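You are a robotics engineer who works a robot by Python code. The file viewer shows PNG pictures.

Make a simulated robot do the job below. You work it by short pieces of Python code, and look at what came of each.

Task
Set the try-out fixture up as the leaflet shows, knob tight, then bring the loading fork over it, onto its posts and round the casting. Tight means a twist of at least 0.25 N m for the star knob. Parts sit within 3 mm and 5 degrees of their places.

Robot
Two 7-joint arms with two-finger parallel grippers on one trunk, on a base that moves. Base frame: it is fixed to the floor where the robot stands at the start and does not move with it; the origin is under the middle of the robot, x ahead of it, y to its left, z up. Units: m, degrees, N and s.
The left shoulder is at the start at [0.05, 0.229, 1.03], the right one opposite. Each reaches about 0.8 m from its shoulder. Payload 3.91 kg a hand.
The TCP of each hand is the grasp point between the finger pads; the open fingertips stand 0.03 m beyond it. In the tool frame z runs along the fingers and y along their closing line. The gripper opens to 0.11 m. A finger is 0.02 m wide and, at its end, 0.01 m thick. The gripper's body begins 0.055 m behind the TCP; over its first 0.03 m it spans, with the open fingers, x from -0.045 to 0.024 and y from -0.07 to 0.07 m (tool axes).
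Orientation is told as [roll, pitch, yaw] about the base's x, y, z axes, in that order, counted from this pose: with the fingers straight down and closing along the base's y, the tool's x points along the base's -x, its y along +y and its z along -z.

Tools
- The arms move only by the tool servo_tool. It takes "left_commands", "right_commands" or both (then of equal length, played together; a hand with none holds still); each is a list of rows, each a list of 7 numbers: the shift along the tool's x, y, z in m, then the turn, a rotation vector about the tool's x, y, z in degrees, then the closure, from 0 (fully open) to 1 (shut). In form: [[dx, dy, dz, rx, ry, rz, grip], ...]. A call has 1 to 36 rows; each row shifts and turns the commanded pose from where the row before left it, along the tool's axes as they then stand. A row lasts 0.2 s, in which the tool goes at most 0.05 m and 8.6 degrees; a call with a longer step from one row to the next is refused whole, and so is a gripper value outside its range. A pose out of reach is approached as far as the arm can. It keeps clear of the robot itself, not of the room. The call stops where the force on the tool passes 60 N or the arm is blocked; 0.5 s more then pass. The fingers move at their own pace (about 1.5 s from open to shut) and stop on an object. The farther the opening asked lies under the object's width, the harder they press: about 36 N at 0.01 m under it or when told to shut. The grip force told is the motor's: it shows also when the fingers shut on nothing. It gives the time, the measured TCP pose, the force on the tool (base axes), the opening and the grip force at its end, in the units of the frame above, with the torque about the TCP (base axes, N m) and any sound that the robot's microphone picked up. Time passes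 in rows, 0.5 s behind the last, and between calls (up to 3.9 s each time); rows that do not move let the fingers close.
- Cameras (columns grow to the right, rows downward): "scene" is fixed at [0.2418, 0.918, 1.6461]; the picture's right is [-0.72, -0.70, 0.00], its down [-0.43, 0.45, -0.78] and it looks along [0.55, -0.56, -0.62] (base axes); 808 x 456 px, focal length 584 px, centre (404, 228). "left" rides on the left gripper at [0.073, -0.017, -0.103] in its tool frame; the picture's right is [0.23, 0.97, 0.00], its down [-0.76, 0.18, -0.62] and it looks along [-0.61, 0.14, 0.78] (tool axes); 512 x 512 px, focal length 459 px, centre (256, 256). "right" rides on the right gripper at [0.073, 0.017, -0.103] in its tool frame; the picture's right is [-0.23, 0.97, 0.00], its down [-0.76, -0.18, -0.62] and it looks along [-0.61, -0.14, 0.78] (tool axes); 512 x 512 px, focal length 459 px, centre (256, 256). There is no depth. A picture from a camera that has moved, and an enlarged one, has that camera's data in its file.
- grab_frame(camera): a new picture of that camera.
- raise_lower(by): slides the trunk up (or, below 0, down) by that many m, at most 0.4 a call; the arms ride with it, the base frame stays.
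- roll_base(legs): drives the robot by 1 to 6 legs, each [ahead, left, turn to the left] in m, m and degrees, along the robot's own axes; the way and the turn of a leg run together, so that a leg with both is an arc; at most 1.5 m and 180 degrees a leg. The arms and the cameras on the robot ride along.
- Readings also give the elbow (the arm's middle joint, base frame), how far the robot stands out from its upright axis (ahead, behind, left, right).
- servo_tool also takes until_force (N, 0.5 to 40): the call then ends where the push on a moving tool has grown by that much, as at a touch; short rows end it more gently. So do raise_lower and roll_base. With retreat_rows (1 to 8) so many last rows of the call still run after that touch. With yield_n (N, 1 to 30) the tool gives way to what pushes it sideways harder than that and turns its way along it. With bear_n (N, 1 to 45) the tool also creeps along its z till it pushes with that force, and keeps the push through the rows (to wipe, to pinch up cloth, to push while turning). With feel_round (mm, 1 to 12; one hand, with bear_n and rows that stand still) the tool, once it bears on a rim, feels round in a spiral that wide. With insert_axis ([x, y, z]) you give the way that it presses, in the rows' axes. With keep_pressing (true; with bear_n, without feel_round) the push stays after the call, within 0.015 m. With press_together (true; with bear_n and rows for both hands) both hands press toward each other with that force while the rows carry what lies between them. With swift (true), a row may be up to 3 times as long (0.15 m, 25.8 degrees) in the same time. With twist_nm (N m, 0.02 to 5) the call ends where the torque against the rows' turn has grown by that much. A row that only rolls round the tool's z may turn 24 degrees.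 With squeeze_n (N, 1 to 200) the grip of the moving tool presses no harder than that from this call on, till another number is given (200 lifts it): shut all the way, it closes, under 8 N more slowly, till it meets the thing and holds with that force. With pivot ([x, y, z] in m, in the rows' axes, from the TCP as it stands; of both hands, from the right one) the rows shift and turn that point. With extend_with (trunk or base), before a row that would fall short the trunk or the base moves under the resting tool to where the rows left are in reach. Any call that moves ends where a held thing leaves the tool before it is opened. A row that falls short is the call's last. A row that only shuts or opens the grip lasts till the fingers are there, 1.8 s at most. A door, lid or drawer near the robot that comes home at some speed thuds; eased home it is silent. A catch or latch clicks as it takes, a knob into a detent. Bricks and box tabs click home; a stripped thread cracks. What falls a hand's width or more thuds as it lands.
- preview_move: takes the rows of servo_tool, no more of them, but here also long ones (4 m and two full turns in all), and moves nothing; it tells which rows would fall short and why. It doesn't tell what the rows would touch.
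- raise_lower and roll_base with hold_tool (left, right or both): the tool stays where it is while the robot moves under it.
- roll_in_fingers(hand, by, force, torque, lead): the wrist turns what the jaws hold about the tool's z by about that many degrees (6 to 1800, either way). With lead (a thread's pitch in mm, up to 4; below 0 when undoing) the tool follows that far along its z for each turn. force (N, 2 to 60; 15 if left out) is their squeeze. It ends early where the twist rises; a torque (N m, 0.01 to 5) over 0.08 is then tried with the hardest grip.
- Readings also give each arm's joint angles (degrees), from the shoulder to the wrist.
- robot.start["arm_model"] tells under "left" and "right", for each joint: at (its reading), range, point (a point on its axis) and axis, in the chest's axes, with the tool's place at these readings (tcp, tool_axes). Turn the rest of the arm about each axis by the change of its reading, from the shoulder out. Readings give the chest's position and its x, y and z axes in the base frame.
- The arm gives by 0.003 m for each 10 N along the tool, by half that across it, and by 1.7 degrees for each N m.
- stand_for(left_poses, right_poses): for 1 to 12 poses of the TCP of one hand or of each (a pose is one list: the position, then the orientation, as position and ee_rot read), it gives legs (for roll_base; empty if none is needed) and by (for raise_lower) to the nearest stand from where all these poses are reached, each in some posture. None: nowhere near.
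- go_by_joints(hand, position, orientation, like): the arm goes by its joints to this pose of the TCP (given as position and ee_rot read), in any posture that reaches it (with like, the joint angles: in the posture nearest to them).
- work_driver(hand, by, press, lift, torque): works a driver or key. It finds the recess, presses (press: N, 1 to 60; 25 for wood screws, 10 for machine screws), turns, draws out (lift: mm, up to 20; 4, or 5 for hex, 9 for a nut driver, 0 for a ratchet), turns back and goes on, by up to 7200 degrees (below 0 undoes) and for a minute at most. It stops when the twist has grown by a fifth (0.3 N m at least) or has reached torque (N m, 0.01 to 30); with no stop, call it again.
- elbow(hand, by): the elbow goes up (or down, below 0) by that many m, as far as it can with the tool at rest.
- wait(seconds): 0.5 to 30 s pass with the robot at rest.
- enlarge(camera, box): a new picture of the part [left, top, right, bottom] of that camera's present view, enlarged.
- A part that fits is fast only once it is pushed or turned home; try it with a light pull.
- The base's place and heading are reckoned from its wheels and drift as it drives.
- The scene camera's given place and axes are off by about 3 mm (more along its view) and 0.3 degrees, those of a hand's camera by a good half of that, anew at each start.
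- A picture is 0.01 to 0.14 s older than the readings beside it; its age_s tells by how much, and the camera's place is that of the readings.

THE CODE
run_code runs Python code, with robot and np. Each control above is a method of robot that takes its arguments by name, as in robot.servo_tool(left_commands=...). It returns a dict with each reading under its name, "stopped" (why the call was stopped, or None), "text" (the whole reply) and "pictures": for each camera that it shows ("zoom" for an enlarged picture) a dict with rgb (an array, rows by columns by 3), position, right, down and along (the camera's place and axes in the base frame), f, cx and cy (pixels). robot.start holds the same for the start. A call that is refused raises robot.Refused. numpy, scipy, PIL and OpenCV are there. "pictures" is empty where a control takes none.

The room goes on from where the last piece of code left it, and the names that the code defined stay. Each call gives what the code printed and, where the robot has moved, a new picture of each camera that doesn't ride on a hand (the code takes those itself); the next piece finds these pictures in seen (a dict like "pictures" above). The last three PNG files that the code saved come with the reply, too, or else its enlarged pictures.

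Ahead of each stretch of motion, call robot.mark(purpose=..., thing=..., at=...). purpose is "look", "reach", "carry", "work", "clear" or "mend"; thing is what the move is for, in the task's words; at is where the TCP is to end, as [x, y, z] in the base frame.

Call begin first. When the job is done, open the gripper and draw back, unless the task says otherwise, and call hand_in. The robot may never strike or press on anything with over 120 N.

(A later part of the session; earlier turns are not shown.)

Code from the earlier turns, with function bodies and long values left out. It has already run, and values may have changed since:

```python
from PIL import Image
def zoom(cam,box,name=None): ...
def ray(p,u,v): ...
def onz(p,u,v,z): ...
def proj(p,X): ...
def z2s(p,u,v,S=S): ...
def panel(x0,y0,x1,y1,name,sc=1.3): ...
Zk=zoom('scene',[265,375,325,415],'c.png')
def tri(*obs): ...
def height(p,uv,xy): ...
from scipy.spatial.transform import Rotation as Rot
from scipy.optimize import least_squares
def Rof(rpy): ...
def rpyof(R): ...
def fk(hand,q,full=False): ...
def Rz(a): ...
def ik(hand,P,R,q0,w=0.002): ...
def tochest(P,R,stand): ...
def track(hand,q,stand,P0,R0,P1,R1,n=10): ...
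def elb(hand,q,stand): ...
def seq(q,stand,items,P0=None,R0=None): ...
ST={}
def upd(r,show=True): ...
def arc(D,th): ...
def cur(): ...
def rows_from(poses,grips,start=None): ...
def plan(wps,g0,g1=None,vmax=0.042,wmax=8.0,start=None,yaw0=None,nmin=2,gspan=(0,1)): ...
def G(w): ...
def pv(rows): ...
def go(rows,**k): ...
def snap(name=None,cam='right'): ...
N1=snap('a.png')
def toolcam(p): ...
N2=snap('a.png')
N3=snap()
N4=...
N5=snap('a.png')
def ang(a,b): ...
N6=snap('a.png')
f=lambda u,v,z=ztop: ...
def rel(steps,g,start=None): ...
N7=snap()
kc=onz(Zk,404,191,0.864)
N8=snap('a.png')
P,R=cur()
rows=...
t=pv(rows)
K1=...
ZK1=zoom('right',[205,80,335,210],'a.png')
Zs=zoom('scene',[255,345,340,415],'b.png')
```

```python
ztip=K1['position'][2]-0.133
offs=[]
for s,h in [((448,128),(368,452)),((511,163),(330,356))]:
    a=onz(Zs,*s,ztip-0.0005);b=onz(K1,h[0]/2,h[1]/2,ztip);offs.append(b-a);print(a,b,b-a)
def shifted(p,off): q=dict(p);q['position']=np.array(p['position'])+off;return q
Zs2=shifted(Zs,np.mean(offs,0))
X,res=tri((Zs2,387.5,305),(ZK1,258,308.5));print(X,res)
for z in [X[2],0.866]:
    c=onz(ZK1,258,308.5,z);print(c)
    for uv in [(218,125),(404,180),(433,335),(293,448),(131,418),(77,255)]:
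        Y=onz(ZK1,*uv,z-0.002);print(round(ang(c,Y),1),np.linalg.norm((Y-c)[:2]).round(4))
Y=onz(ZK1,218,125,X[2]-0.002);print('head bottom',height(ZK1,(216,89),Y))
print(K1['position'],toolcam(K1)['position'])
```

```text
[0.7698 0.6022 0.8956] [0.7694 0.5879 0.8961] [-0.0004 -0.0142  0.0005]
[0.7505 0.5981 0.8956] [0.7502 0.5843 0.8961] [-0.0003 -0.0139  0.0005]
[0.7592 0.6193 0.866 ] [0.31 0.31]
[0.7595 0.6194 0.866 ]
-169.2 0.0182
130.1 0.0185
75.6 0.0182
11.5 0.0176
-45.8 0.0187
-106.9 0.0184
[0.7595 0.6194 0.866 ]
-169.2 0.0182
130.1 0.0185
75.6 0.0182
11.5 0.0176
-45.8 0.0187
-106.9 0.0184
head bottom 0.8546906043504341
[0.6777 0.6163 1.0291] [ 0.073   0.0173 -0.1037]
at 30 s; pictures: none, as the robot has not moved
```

```python
rows=plan([([0.7585,0.6198,0.90],[0,0,12.3]),([0.7589,0.6201,0.881],[0,0,12.5])],G(0.055),G(0.046),vmax=0.02)
r=go(rows)
K2=snap('a.png')
ZK2=zoom('right',[160,110,340,290],'b.png')
```

```text
t 31.3 stop None P [0.7591, 0.6241, 0.8801] rot [0.0, 0.0, 12.9] F [0.4, -0.3, 0.7] M [0.0, -0.01, 0.02] w 0.0456 g 0.0
  q [79.7, 30.3, -83.0, 42.1, -97.3, 84.6, -121.1] elb [0.6479, 0.3434, 1.1004] base [0.1637, 0.2476, 60.2] chest [0.1659, 0.2469, 1.1484]
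  >> ["right joints allow a turn about the tool's z of: [290.0, -50.0]"]
at 31 s; pictures: scene, a.png, b.png
```

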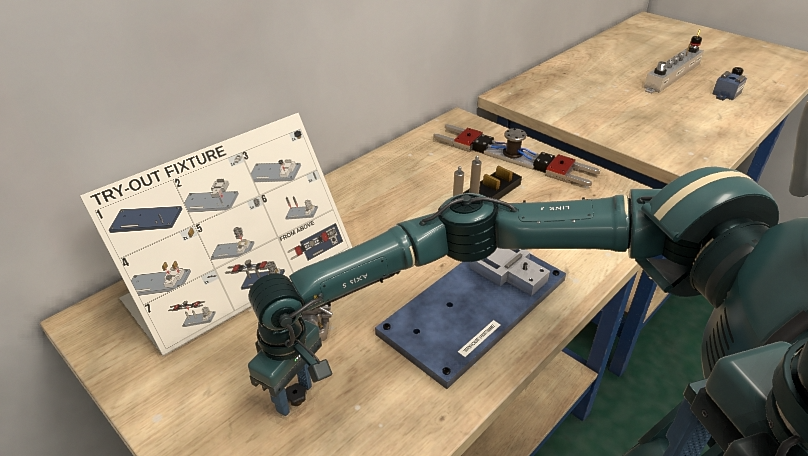

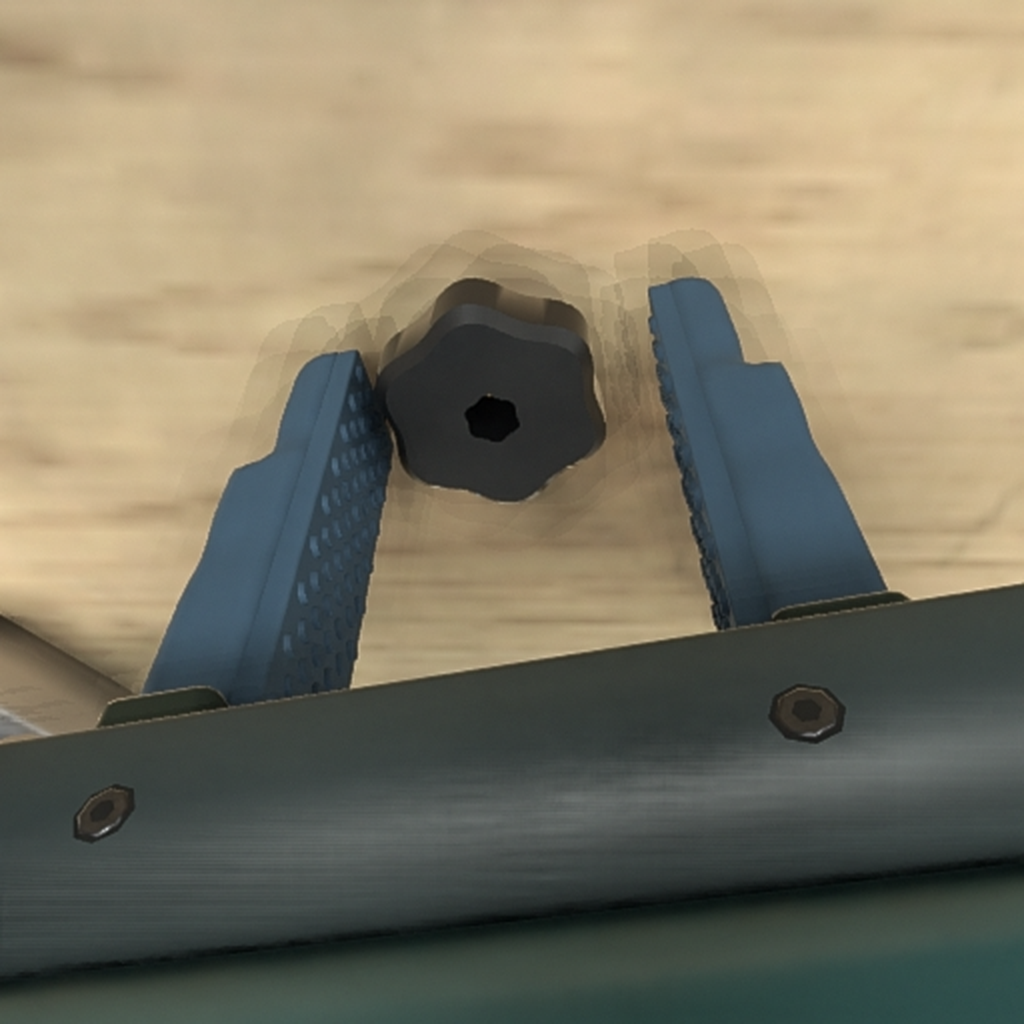

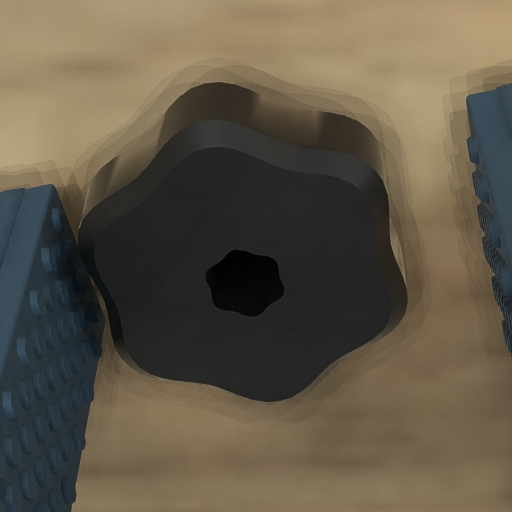

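```python
# nominal camera-in-tool, from the mean of many pictures
pics=[N1,N2,N3,N4,N5,N6,N7,N8,K1,K2]
tcs=[toolcam(p) for p in pics]
print(np.array([t['position'] for t in tcs]))
CAMT=dict(position=np.mean([t['position'] for t in tcs],0),**{k:np.mean([t[k] for t in tcs],0) for k in('right','down','along')})
print(CAMT)
def intool(p): q=dict(p);q.update(CAMT);return q
def camtcp(p):
    A=np.array([p['right'],p['down'],p['along']]).T;B=np.array([CAMT[k] for k in('right','down','along')]).T
    R=Rot.from_matrix(A@np.linalg.inv(B)).as_matrix();return np.array(p['position'])-R@CAMT['position'],R
print(camtcp(K2)[0],rpyof(camtcp(K2)[1]))
print(onz(ZK2,245,283,0.866),onz(intool(ZK2),245,283,0.0143))
for uv in [(357,350),(393,447),(649,288)]: print(onz(intool(K2),uv[0]/2,uv[1]/2,0.03))
```

```text
[[ 0.0738  0.0162 -0.1031]
 [ 0.0723  0.0162 -0.1027]
 [ 0.0729  0.0154 -0.1041]
 [ 0.0741  0.0166 -0.1045]
 [ 0.0731  0.0163 -0.1039]
 [ 0.0736  0.016  -0.1042]
 [ 0.0729  0.016  -0.1049]
 [ 0.0718  0.0165 -0.1042]
 [ 0.073   0.0173 -0.1037]
 [ 0.0741  0.0145 -0.1043]]
{'position': array([ 0.0732,  0.0161, -0.104 ]), 'right': array([-0.2265,  0.974 , -0.0003]), 'down': array([-0.7621, -0.1774, -0.6227]), 'along': array([-0.6066, -0.1408,  0.7825])}
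[0.7585 0.6223 0.8804] [ 0.0063  0.0133 12.8577]
[0.7596 0.6184 0.866 ] [-0.0002 -0.004   0.0143]
[ 0.0081 -0.025   0.03  ]
[-0.0116 -0.0252  0.03  ]
[0.008 0.023 0.03 ]
at 31 s; pictures: none, as the robot has not moved
```

```python
CAMT['position']=CAMT['position']+np.array([0.0018,0.001,0])   # so that the fingertips lie symmetric about the tool's z
CAMT0=dict(CAMT);CAMT0['position']=CAMT['position']-np.array([0.0018,0.001,0])
def camtcp(p):
    A=np.array([p['right'],p['down'],p['along']]).T;B=np.array([CAMT0[k] for k in('right','down','along')]).T
    R=Rot.from_matrix(A@np.linalg.inv(B)).as_matrix();return np.array(p['position'])-R@CAMT0['position'],R
def cal(p):
    P,R=camtcp(p);q=dict(p);q['position']=P+R@CAMT['position'];return q
r=go([[0.0014,-0.0028,0,0,0,0,G(0.044)],[0,0,0,0,0,0,G(0.04)],[0,0,0,0,0,0,1]])
K3=snap('a.png');ZK3=zoom('right',[170,110,350,290],'b.png')
```

```text
t 32.4 stop None P [0.7581, 0.6201, 0.8808] rot [0.0, 0.0, 12.9] F [-0.4, -0.7, 0.2] M [0.01, -0.01, -0.02] w 0.0355 g 36.0
  q [79.6, 31.2, -83.0, 43.5, -97.3, 84.6, -120.5] elb [0.648, 0.3435, 1.0973] base [0.1637, 0.2476, 60.2] chest [0.1659, 0.2469, 1.1484]
  >> ["right joints allow a turn about the tool's z of: [290.0, -50.0]"]
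at 32 s; pictures: scene, a.png, b.png
```

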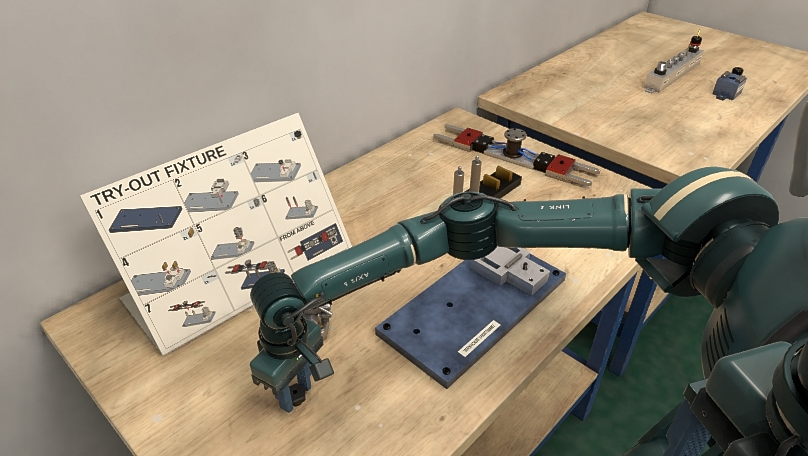

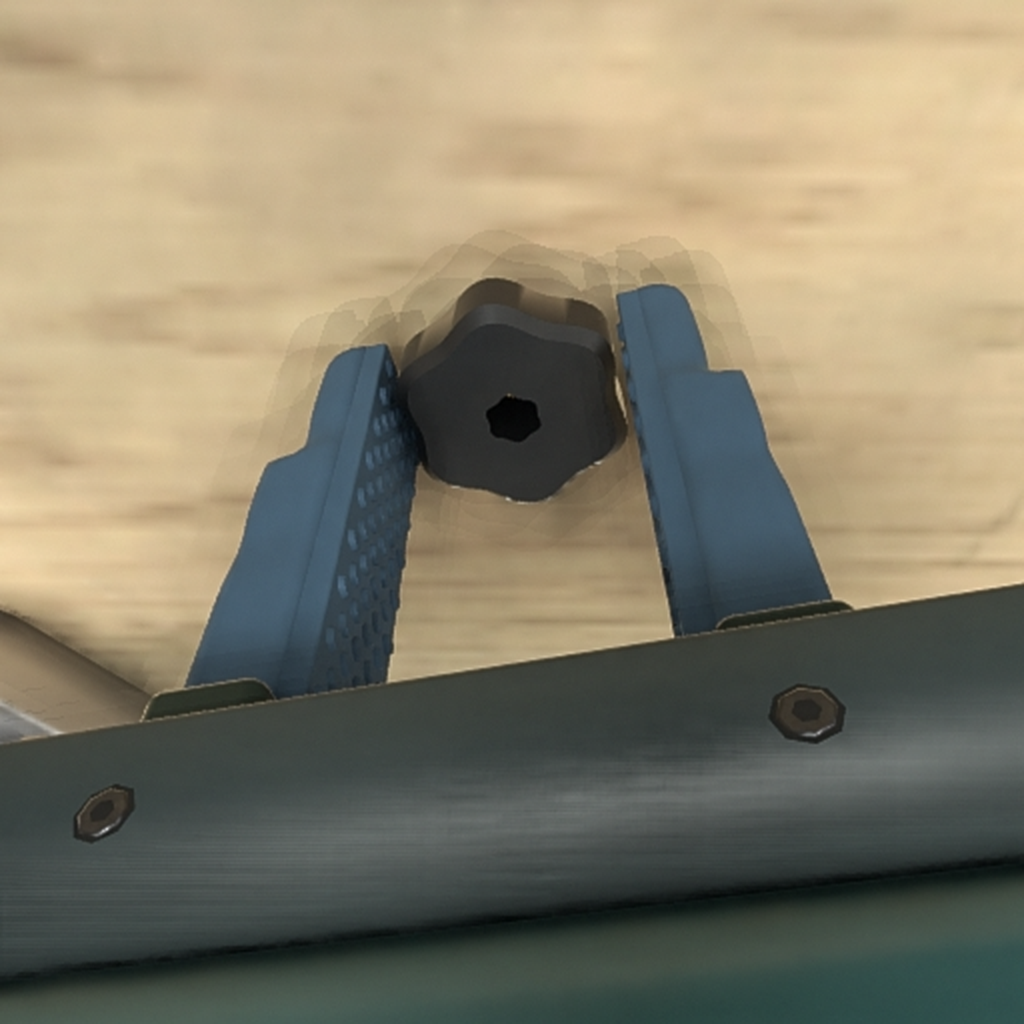

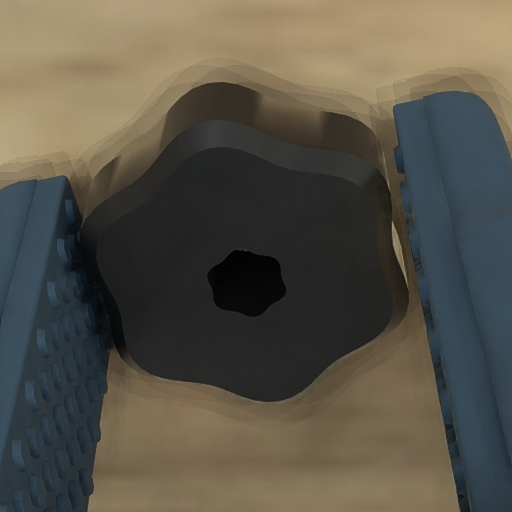

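```python
print('knob in tool',onz(intool(ZK3),247,283,0.0146))
GK=dict(P=cur()[0])
robot.mark(purpose='carry',thing='star knob',at=[0.647,0.148,0.94])
P,R=cur()
rows=plan([([P[0]-0.004,P[1]-0.01,0.925],[0,0,12.5]),([0.705,0.42,0.985],[0,0,12.5]),([0.66,0.21,0.995],[0,0,12.5]),([0.649,0.148,0.98],[0,0,12.5])],1)
t=pv(rows)
if 'every row' in t:
    r=go(rows)
    K4=snap('a.png');ZK4=zoom('right',[180,60,300,180],'b.png')
```

```text
knob in tool [0.0007 0.0001 0.0146]
15 every row is in reach
t 35.9 stop None P [0.6511, 0.1477, 0.9798] rot [-0.1, 0.0, 12.5] F [0.4, -0.2, -0.4] M [-0.01, -0.02, 0.0] w 0.0355 g 35.8
  q [86.5, 133.0, -83.0, 136.6, -85.2, 91.4, -128.5] elb [0.4994, -0.1169, 1.1625] base [0.1637, 0.2477, 60.2] chest [0.1661, 0.2465, 1.1472]
  >> ["right joints allow a turn about the tool's z of: [300.0, -40.0]"]
at 36 s; pictures: scene, a.png, b.png
```

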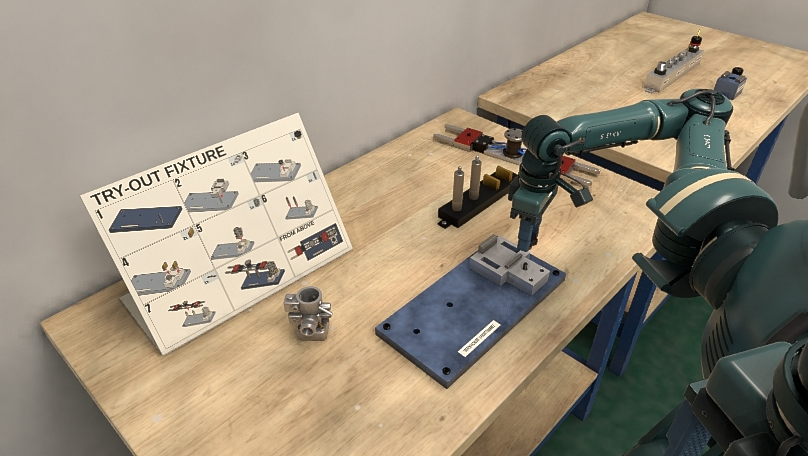

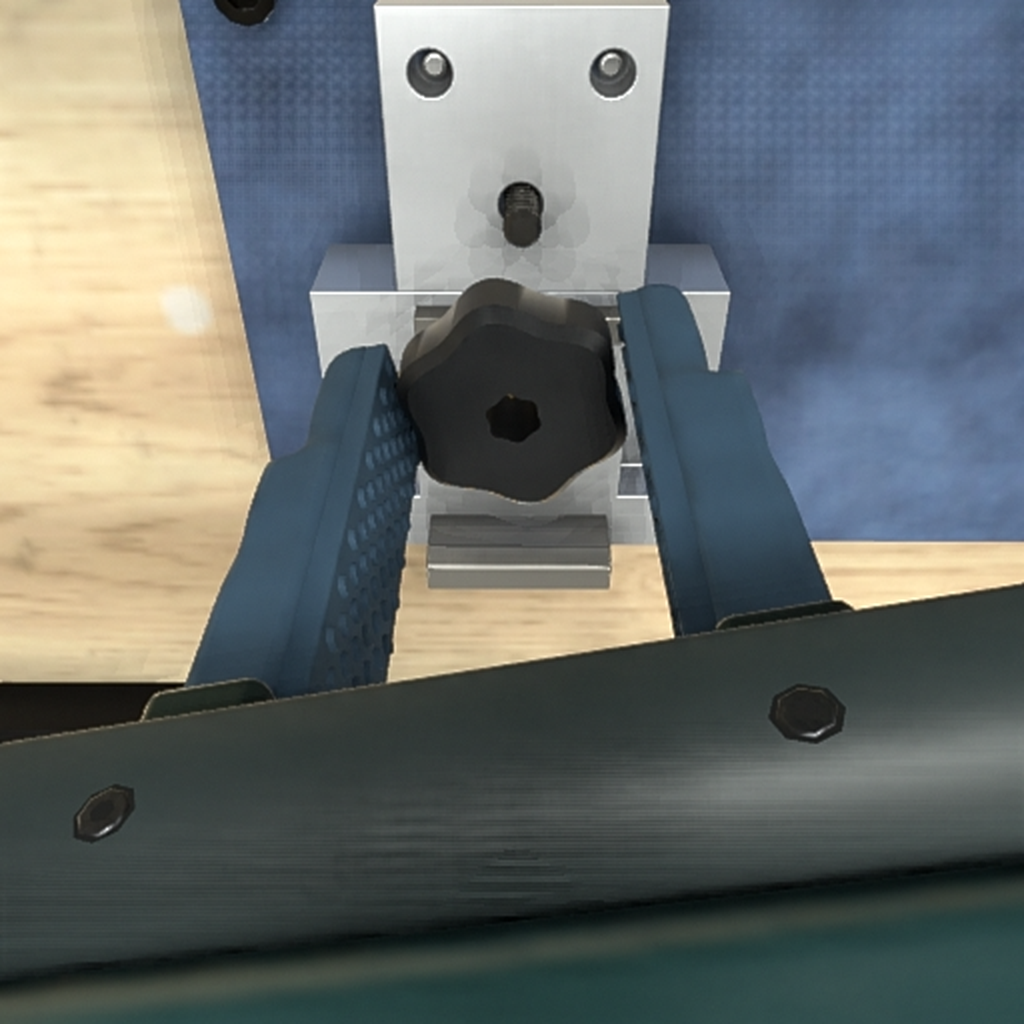

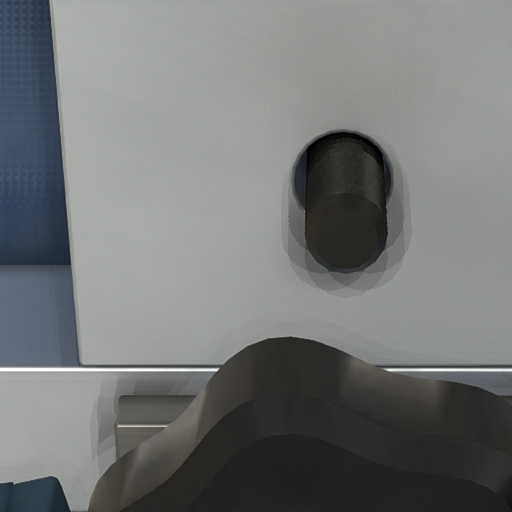

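```python
c=cal(K4);P,R=cur();Pc,Rc=camtcp(K4);print(P,Pc,rpyof(Rc))
for z in [0.886,0.887,0.888]:
    print(z,np.linalg.norm(onz(c,310/2,292/2,z)-onz(c,730/2,292/2,z)),np.linalg.norm(onz(c,430/2,72/2,z)-onz(c,613/2,72/2,z)))
s=onz(cal(ZK4),346,238,0.8998);print('stud',s,'rel',s-Pc)
print('stud from N8',onz(cal(N8),433/2,243/2,0.8998), camtcp(N8)[0])
print('tri',tri((cal(N8),433/2,243/2),(cal(ZK4),346,238)))
print('knob axis rel',Rc@np.array([0.0007,0.0001,0.04]))
z=zoom('right',[235,80,285,130])
Image.fromarray(np.clip(z['rgb'].astype(float)*2.8,0,255).astype('uint8')).resize((1024,1024),Image.BICUBIC).save('a.png');ZT1=z
z=zoom('scene',[505,250,550,285])
Image.fromarray(np.clip(z['rgb'].astype(float)*2,0,255).astype('uint8')).save('b.png');ZT2=z
```

```text
[0.6511 0.1477 0.9798] [0.6495 0.1479 0.979 ] [-0.1551 -0.0294 12.5037]
0.886 0.09678954237291804 0.03633727479988096
0.887 0.0962979663114173 0.036152724547923246
0.888 0.09580639024991656 0.03596817429596552
stud [0.645  0.1495 0.8998] rel [-0.0046  0.0017 -0.0792]
stud from N8 [0.6456 0.1493 0.8998] [0.6837 0.149  0.8935]
tri (array([0.645 , 0.1495, 0.9005]), array([0.32, 0.32]))
knob axis rel [-0.0007 -0.0002 -0.04  ]
at 36 s; pictures: a.png, b.png
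```

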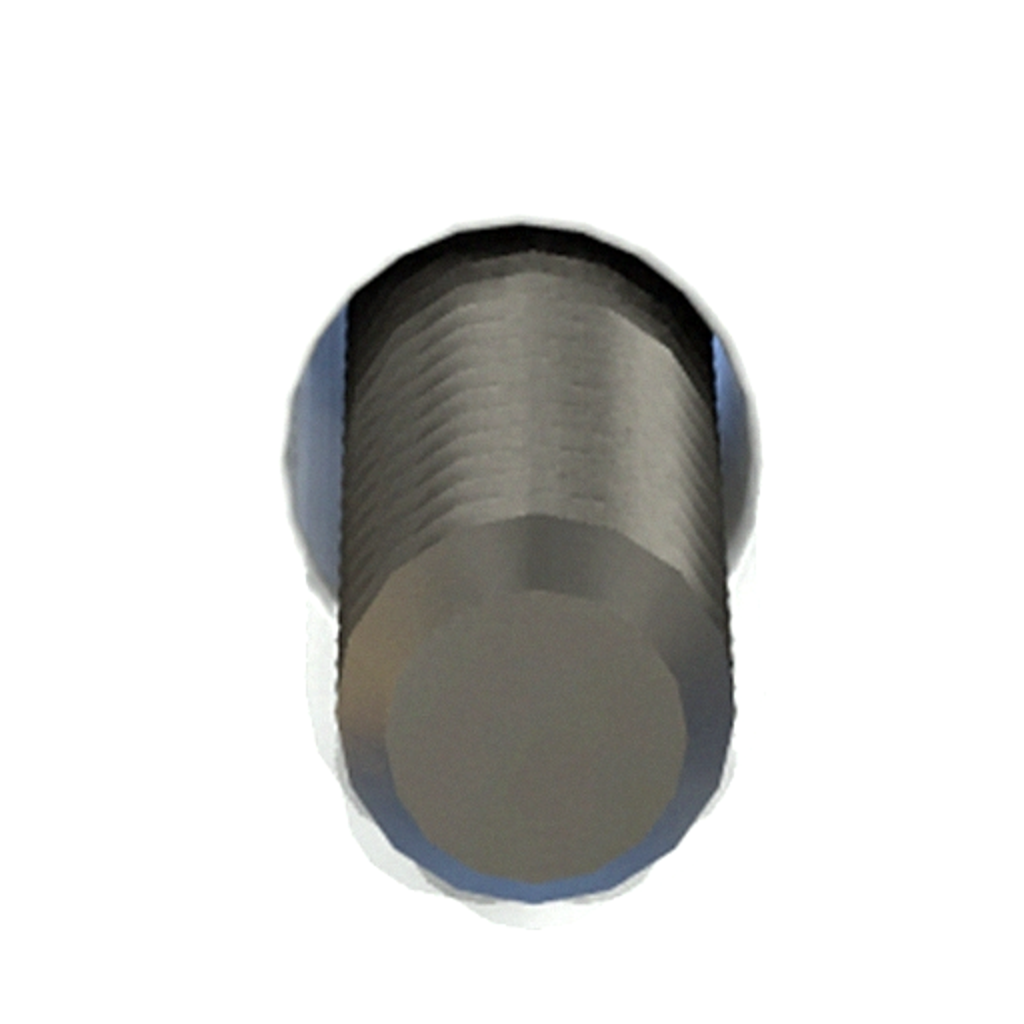

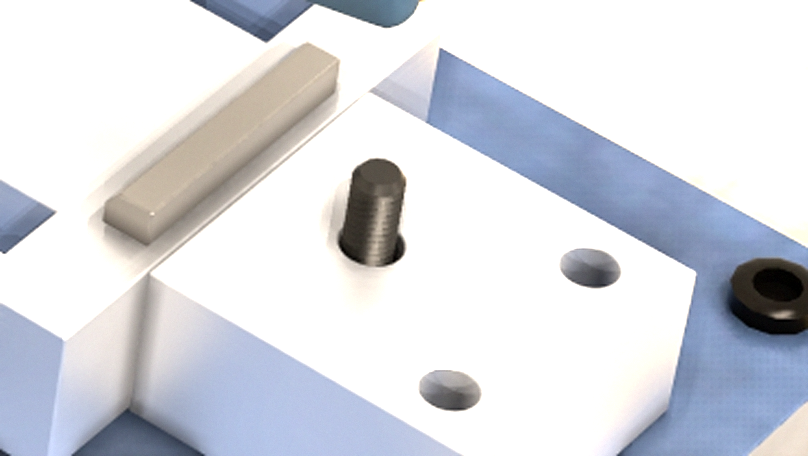

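```python
REF={k:onz(cal(K4),u/2,v/2,0.887) for k,(u,v) in dict(dR=(430,72),dL=(613,72),bR=(310,292),bL=(730,292),hole=(520.5,203)).items()}
STUD=onz(cal(ZT1),537/2,735/2,0.8998);print(STUD,REF)
P,R=cur()
r=go(plan([(P+[-0.0039,0.0019,-0.0355],[-0.05,0,12.5])],1,vmax=0.02))
K5=snap('a.png')
Zs=zoom('scene',[500,235,560,290],'b.png')
```

```text
[0.645  0.1496 0.8998] {'dR': array([0.6174, 0.1315, 0.887 ]), 'dL': array([0.6178, 0.1676, 0.887 ]), 'bR': array([0.6638, 0.1009, 0.887 ]), 'bL': array([0.6647, 0.1972, 0.887 ]), 'hole': array([0.6437, 0.1492, 0.887 ])}
t 37.1 stop None P [0.6465, 0.1494, 0.9447] rot [-0.2, 0.0, 12.5] F [0.7, -0.1, -0.2] M [-0.05, 0.01, 0.01] w 0.0355 g 36.3
  q [85.0, 132.9, -90.9, 137.5, -91.1, 84.4, -127.5] elb [0.5007, -0.1165, 1.1632] base [0.1637, 0.2476, 60.2] chest [0.166, 0.2465, 1.1472]
  >> ["right joints allow a turn about the tool's z of: [300.0, -40.0]"]
at 37 s; pictures: scene, a.png, b.png
```

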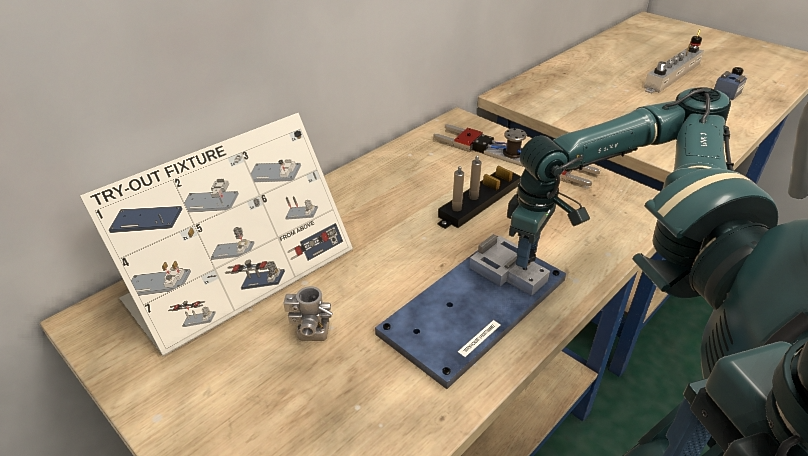

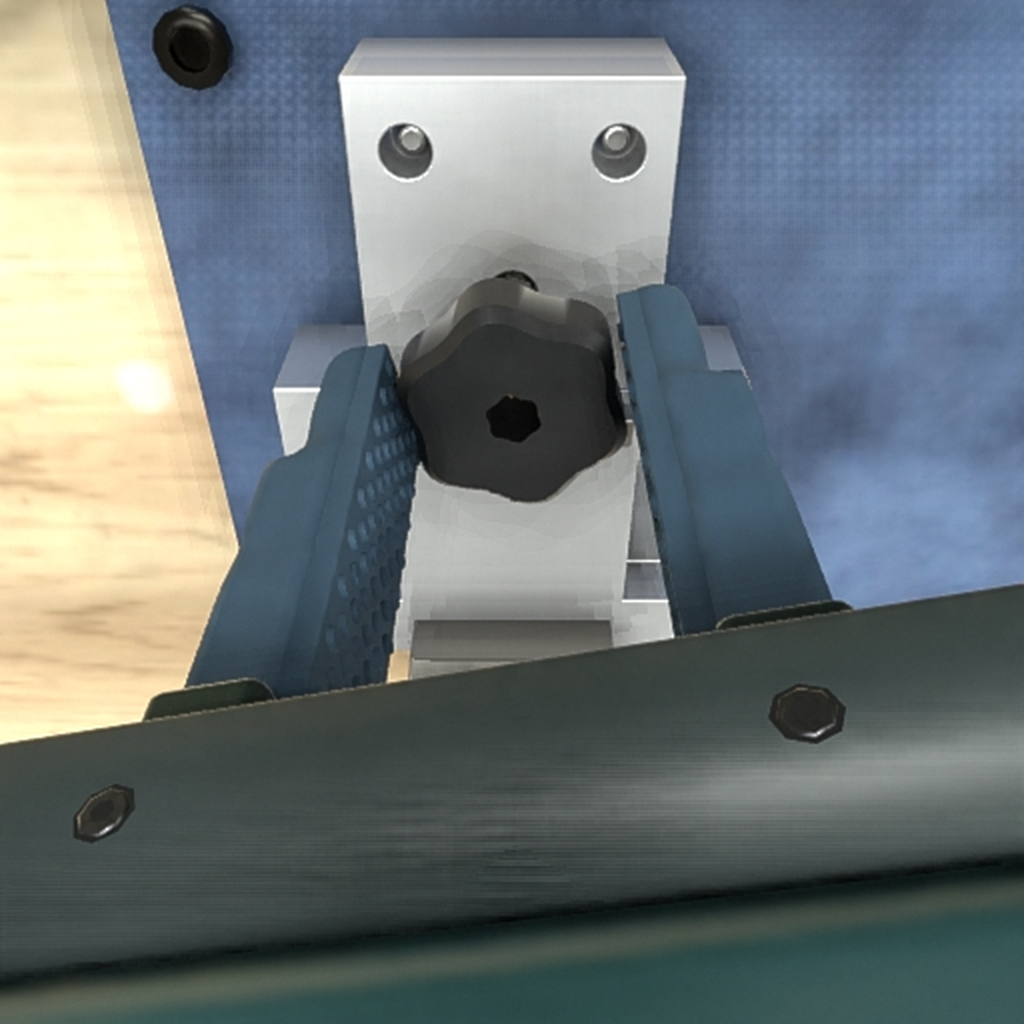

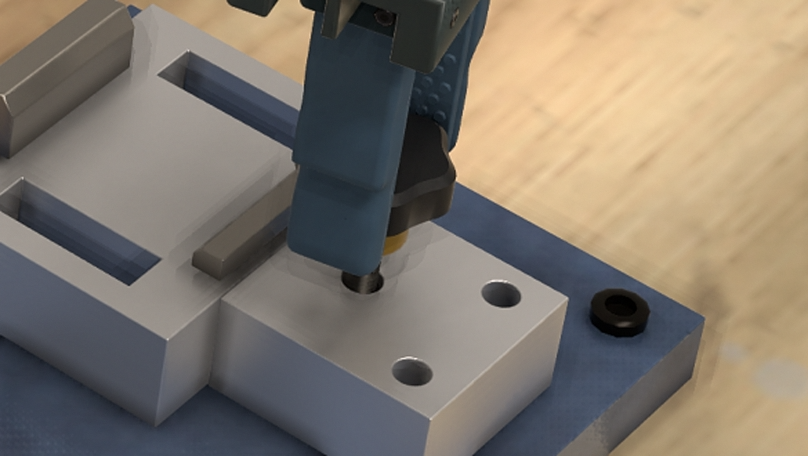

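```python
def register(p,pairs,wz=1.0):
    """translation of the (calibrated) camera that makes the known points fit; returns TCP in the reference frame"""
    c=cal(p);P,R=camtcp(p)
    def f(t): return np.r_[np.concatenate([proj(shifted(c,t),X)-np.array(uv) for X,uv in pairs])/0.4,wz*t[2]/0.0007]
    s=least_squares(f,np.zeros(3),x_scale=1e-3);return P+s.x,R,s.fun.round(1)
h=lambda u,v:(u/2,v/2)
Pr,Rr,res=register(K5,[(REF['dR'],h(405.5,151.5)),(REF['dL'],h(619.5,151.5)),(REF['bR'],h(273,388))])
print(Pr,camtcp(K5)[0],res)
print('knob bottom',Pr+Rr@np.array([0.0007,0.0001,0.0408]),'stud',STUD)
```

```text
[0.6454 0.1495 0.9432] [0.6467 0.1495 0.9431] [ 0.3 -0.3 -1.1 -1.3  1.   1.8  0.1]
knob bottom [0.6447 0.1494 0.9024] stud [0.645  0.1496 0.8998]
at 37 s; pictures: none, as the robot has not moved
```

```python
r=go(rel([(0.0003,0.0002,-0.0015)]+[(0,0,-0.0012)]*9,1),until_force=4)
K6=snap('a.png')
```

```text
t 39.7 stop stopped in row 10 (right hand): the force on the tool changed by as much as was asked; the commanded pose now lies on the row's line, as far along as the tool got P [0.6454, 0.1491, 0.9334] rot [0.0, 0.0, 12.5] F [-0.2, 2.4, -0.6] M [0.08, 0.04, -0.01] w 0.0355 g 36.0
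  q [85.3, 132.9, -92.9, 137.6, -92.5, 83.3, -127.5] elb [0.5025, -0.113, 1.1581] base [0.1637, 0.2476, 60.2] chest [0.1659, 0.2467, 1.1449]
  >> ["right joints allow a turn about the tool's z of: [300.0, -40.0]", "stopped in row 10 (right hand): the force on the tool changed by as much as was asked; the commanded pose now lies on the row's line, as far along as the tool got"]
at 40 s; pictures: scene, a.png
```

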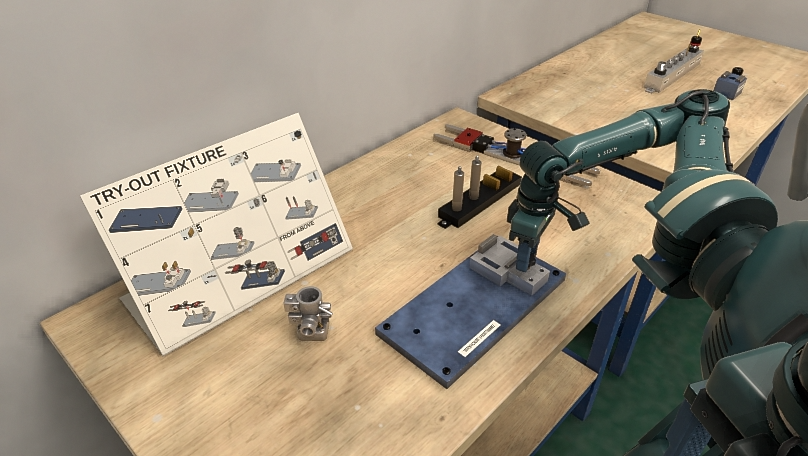

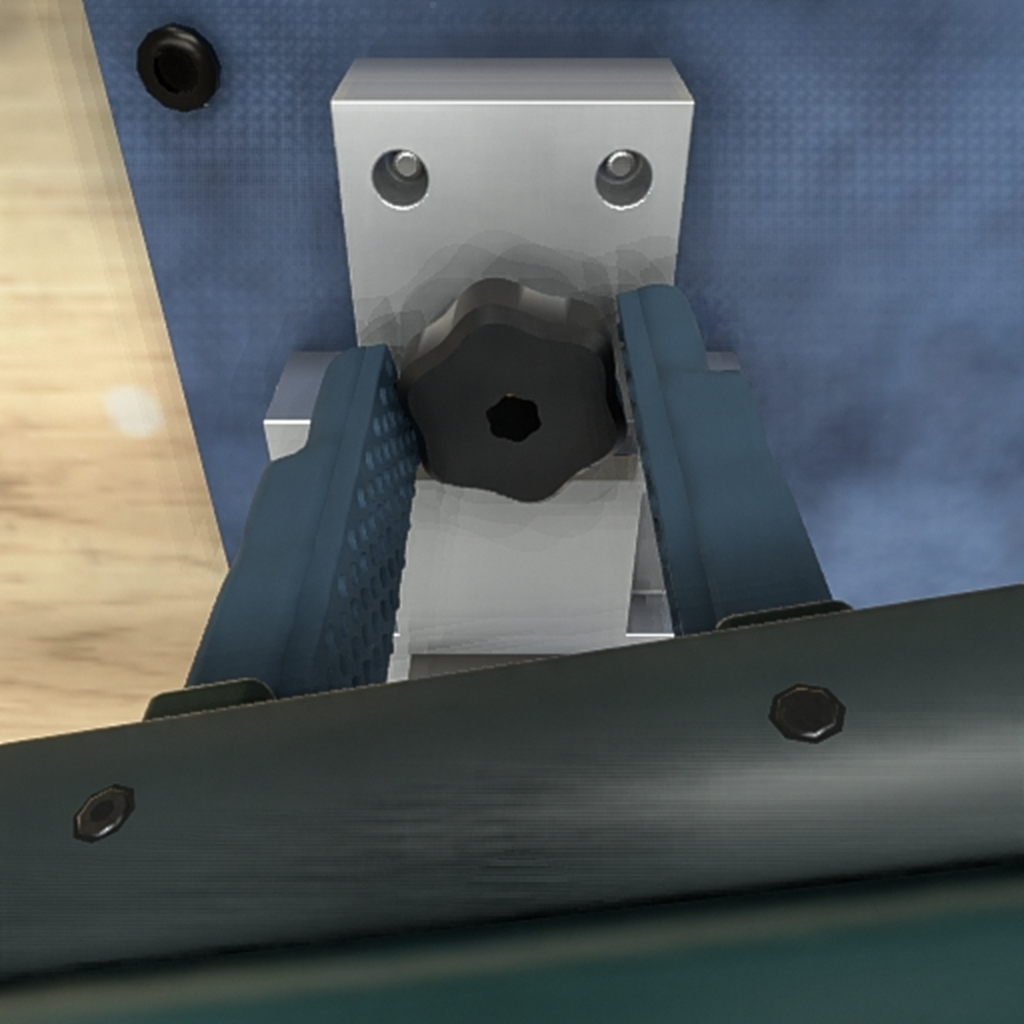

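```python
robot.mark(purpose='work',thing='star knob',at=[0.6454,0.1494,0.928])
r=upd(robot.roll_in_fingers(hand='right',by=1800,force=20,torque=0.4,lead=1.25));print(r['text'])
K7=snap('a.png')
Zs=zoom('scene',[500,235,560,290],'b.png')
```

```text
t 101.2 stop None P [0.6453, 0.1498, 0.93] rot [-0.7, 0.2, 91.5] F [-0.5, 0.3, 0.4] M [-0.01, 0.0, 0.04] w 0.0551 g 0.0
  q [3.9, 146.6, -64.7, 138.0, -56.3, 20.9, 135.0] elb [0.5506, 0.0765, 1.3934] base [0.1637, 0.2476, 60.2] chest [0.1668, 0.2468, 1.1453]
time: 101.2
left_position: [0.2037, 0.661, 1.3007]
left_ee_rot: [-0.2, 0.0, 60.3]
left_wrist_force: [-0.1, 0.0, -0.2]
left_mean force: [0.05, -0.07, -0.08]
left_torque: [-0.04, -0.02, 0.02]
left_gripper_width: 0.11
left_grasp_force: 0.1
left_joint angles: [141.1, 34.4, -96.9, 83.9, -48.4, 115.2, -123.4]
left_elbow: [-0.0593, 0.6318, 1.3528]
right_position: [0.6453, 0.1498, 0.93]
right_ee_rot: [-0.7, 0.2, 91.5]
right_wrist_force: [-0.5, 0.3, 0.4]
right_mean force: [-0.22, -0.16, -0.07]
right_torque: [-0.01, 0.0, 0.04]
right_gripper_width: 0.0551
right_grasp_force: 0.0
right_joint angles: [3.9, 146.6, -64.7, 138.0, -56.3, 20.9, 135.0]
right_elbow: [0.5506, 0.0765, 1.3934]
trunk travel left (down, up): [-0.365, 0.138]
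robot x, y, heading: [0.1637, 0.2476, 60.2]
stands out: [0.426, 0.295, 0.454, 0.524]
chest position: [0.1668, 0.2468, 1.1453]
chest axes: [[0.4963, 0.8681, 0.0], [-0.8681, 0.4963, 0.0], [0.0, 0.0, 1.0]]
fingers rolled: 1180.0
strokes: 7
at 101 s; pictures: scene, a.png, b.png
```

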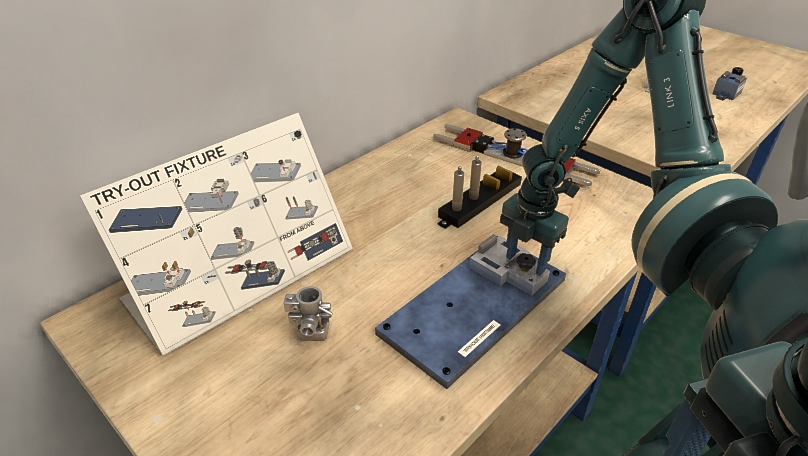

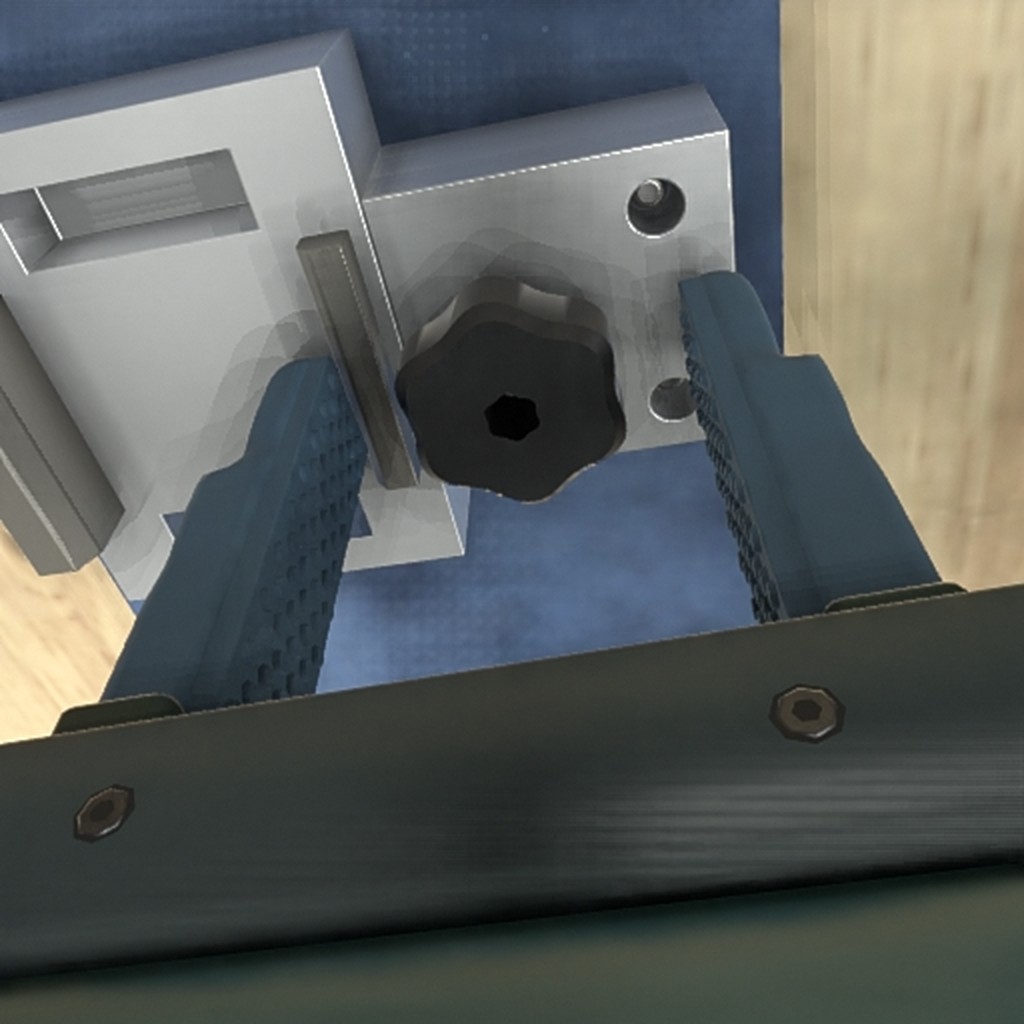

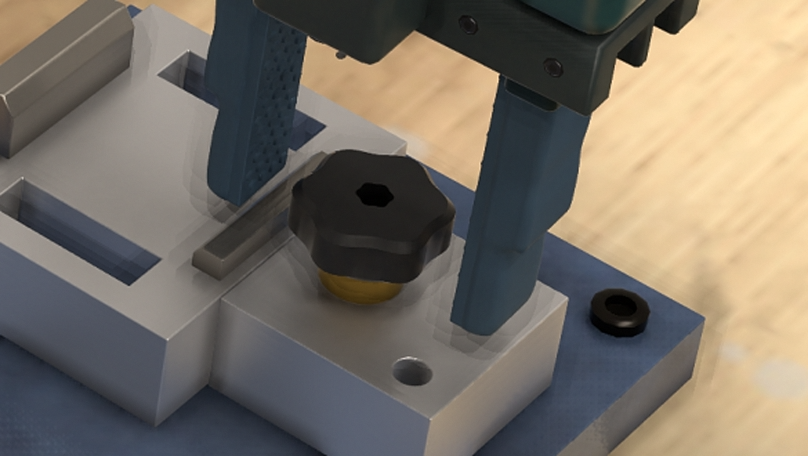

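```python
print('knob top',tri((cal(K7),256,209),(shifted(Zs,np.array([0.645,0.1496,0.8998])-np.array([0.6541,0.1595,0.8988])),374,194)))
r=upd(robot.roll_in_fingers(hand='right',by=900,force=20,torque=0.4,lead=1.25));print([l for l in r['text'].split('\n') if not l.startswith(('left','right'))])
K8=snap('a.png')
Zs=zoom('scene',[500,235,560,290],'b.png')
```

```text
knob top (array([0.645 , 0.1496, 0.9129]), array([0.11, 0.11]))
t 146.8 stop the twist at the wrist rose to the torque asked for P [0.6452, 0.1505, 0.9277] rot [0.6, 0.3, 115.0] F [-0.3, 0.5, -0.3] M [-0.01, 0.0, 0.0] w 0.055 g 0.0
  q [10.8, 143.2, -65.4, 137.3, -64.5, 28.1, 118.4] elb [0.546, 0.0449, 1.381] base [0.1637, 0.2476, 60.2] chest [0.1668, 0.2468, 1.1454]
['time: 146.8', 'trunk travel left (down, up): [-0.365, 0.138]', 'robot x, y, heading: [0.1637, 0.2476, 60.2]', 'stands out: [0.426, 0.295, 0.454, 0.538]', 'chest position: [0.1668, 0.2468, 1.1454]', 'chest axes: [[0.4963, 0.8681, 0.0], [-0.8681, 0.4963, 0.0], [0.0, 0.0, 1.0]]', 'fingers rolled: 269.0', 'strokes: 6', 'stopped: the twist at the wrist rose to the torque asked for']
at 147 s; pictures: scene, a.png, b.png
```

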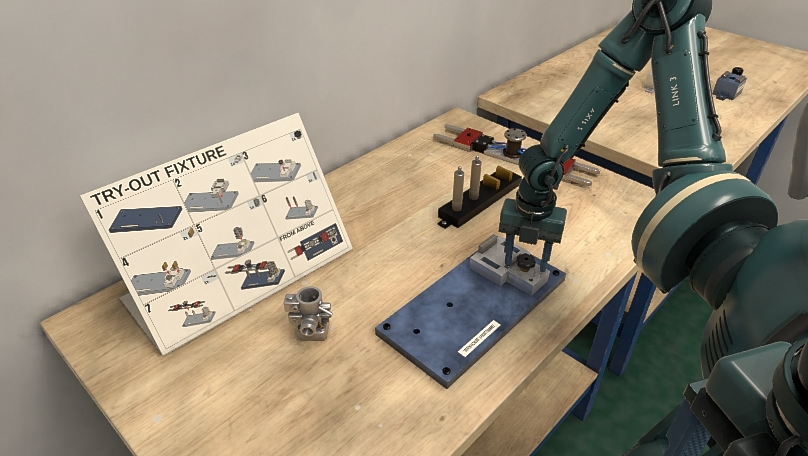

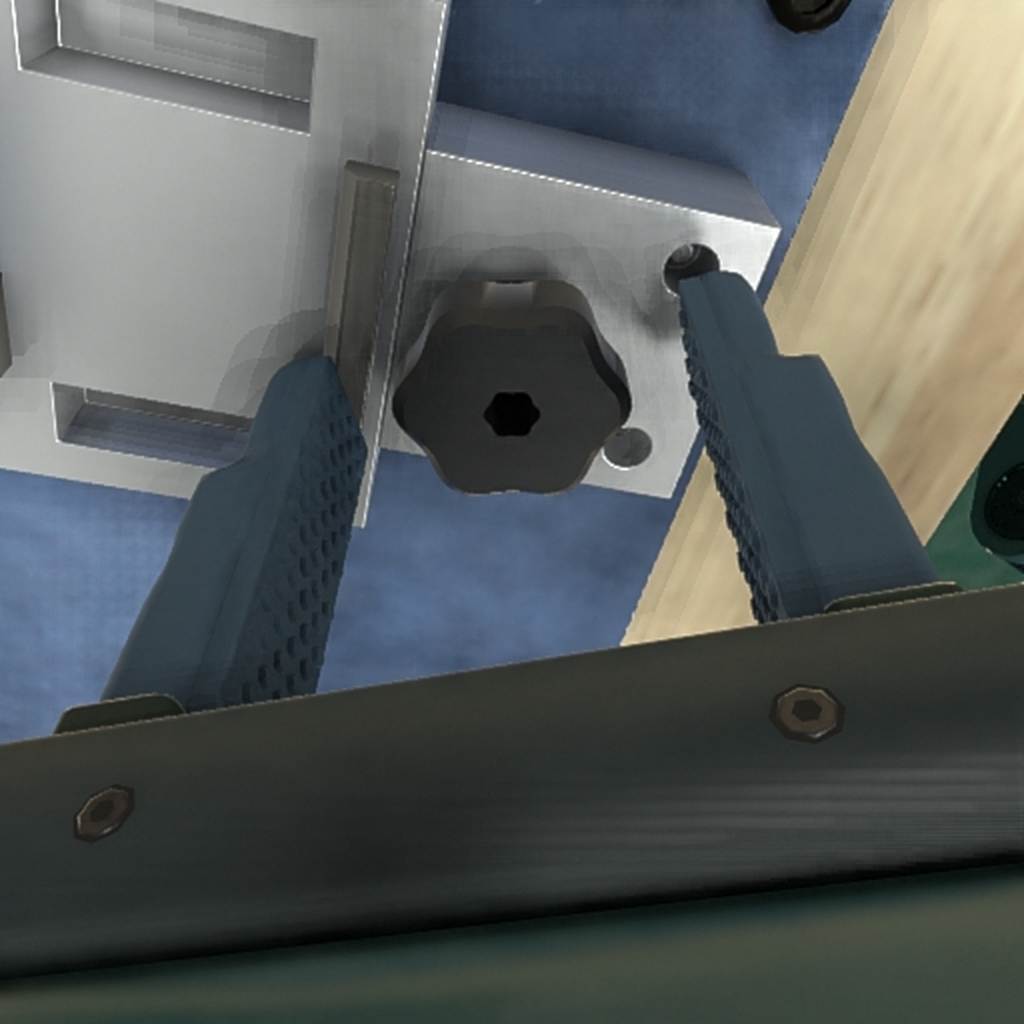

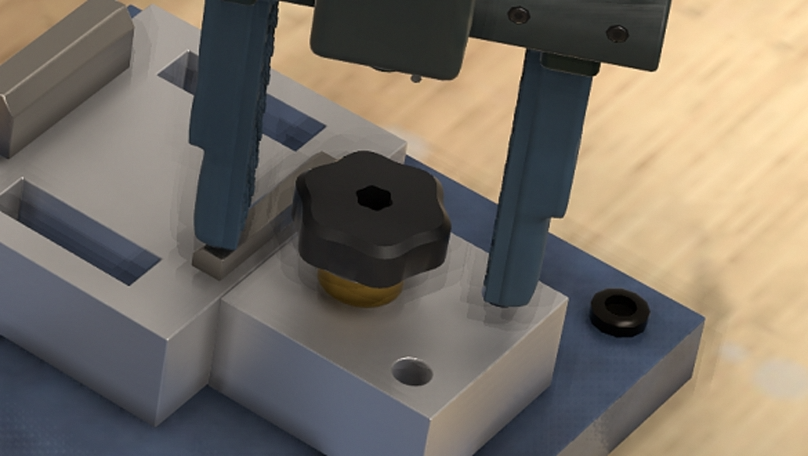

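```python
# slot depth and places from earlier pictures
c8=cal(N8)
SL={'R':[onz(c8,*h(*uv),0.887) for uv in [(257,498),(339,483),(419,666),(349,676)]],'L':[onz(c8,*h(*uv),0.887) for uv in [(695,409),(788,393),(799,602),(720,614)]]}
for k in SL: print(k,np.array(SL[k]),np.mean(SL[k],0))
print('slot floor',height(c8,h(358,621),SL['R'][3]),height(c8,h(778,549),SL['L'][2]))
robot.mark(purpose='reach',thing='first brass key of the try-out fixture',at=[0.877,-0.110,0.906])
P,R=cur()
rows=plan([([P[0]+0.002,P[1]-0.002,0.972],[0,0,113]),([0.74,0.02,1.0],[0,0,100]),([0.84,-0.095,0.985],[0,0,91]),([0.877,-0.112,0.945],[0,0,89.1])],G(0.055),G(0.06))
t=pv(rows)
if 'every row' in t:
    r=go(rows)
    Y1=snap('a.png')
```

```text
R [[0.6822 0.1091 0.887 ]
 [0.6826 0.1222 0.887 ]
 [0.7241 0.1215 0.887 ]
 [0.7235 0.1085 0.887 ]] [0.7031 0.1153 0.887 ]
L [[0.6827 0.1756 0.887 ]
 [0.6832 0.1885 0.887 ]
 [0.7246 0.1877 0.887 ]
 [0.7242 0.1746 0.887 ]] [0.7037 0.1816 0.887 ]
slot floor 0.8732432494873141 0.8732708513439951
12 every row is in reach
t 149.8 stop None P [0.8787, -0.1107, 0.944] rot [0.1, -0.3, 89.3] F [-0.2, -0.2, 0.3] M [-0.01, -0.02, 0.03] w 0.06 g 0.1
  q [49.9, 114.8, -93.0, 51.0, -50.3, 71.8, 79.9] elb [0.5984, -0.0436, 1.2177] base [0.1637, 0.2476, 60.2] chest [0.1667, 0.2469, 1.145]
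  >> ["right joints allow a turn about the tool's z of: [100.0, -250.0]"]
at 150 s; pictures: scene, a.png
```

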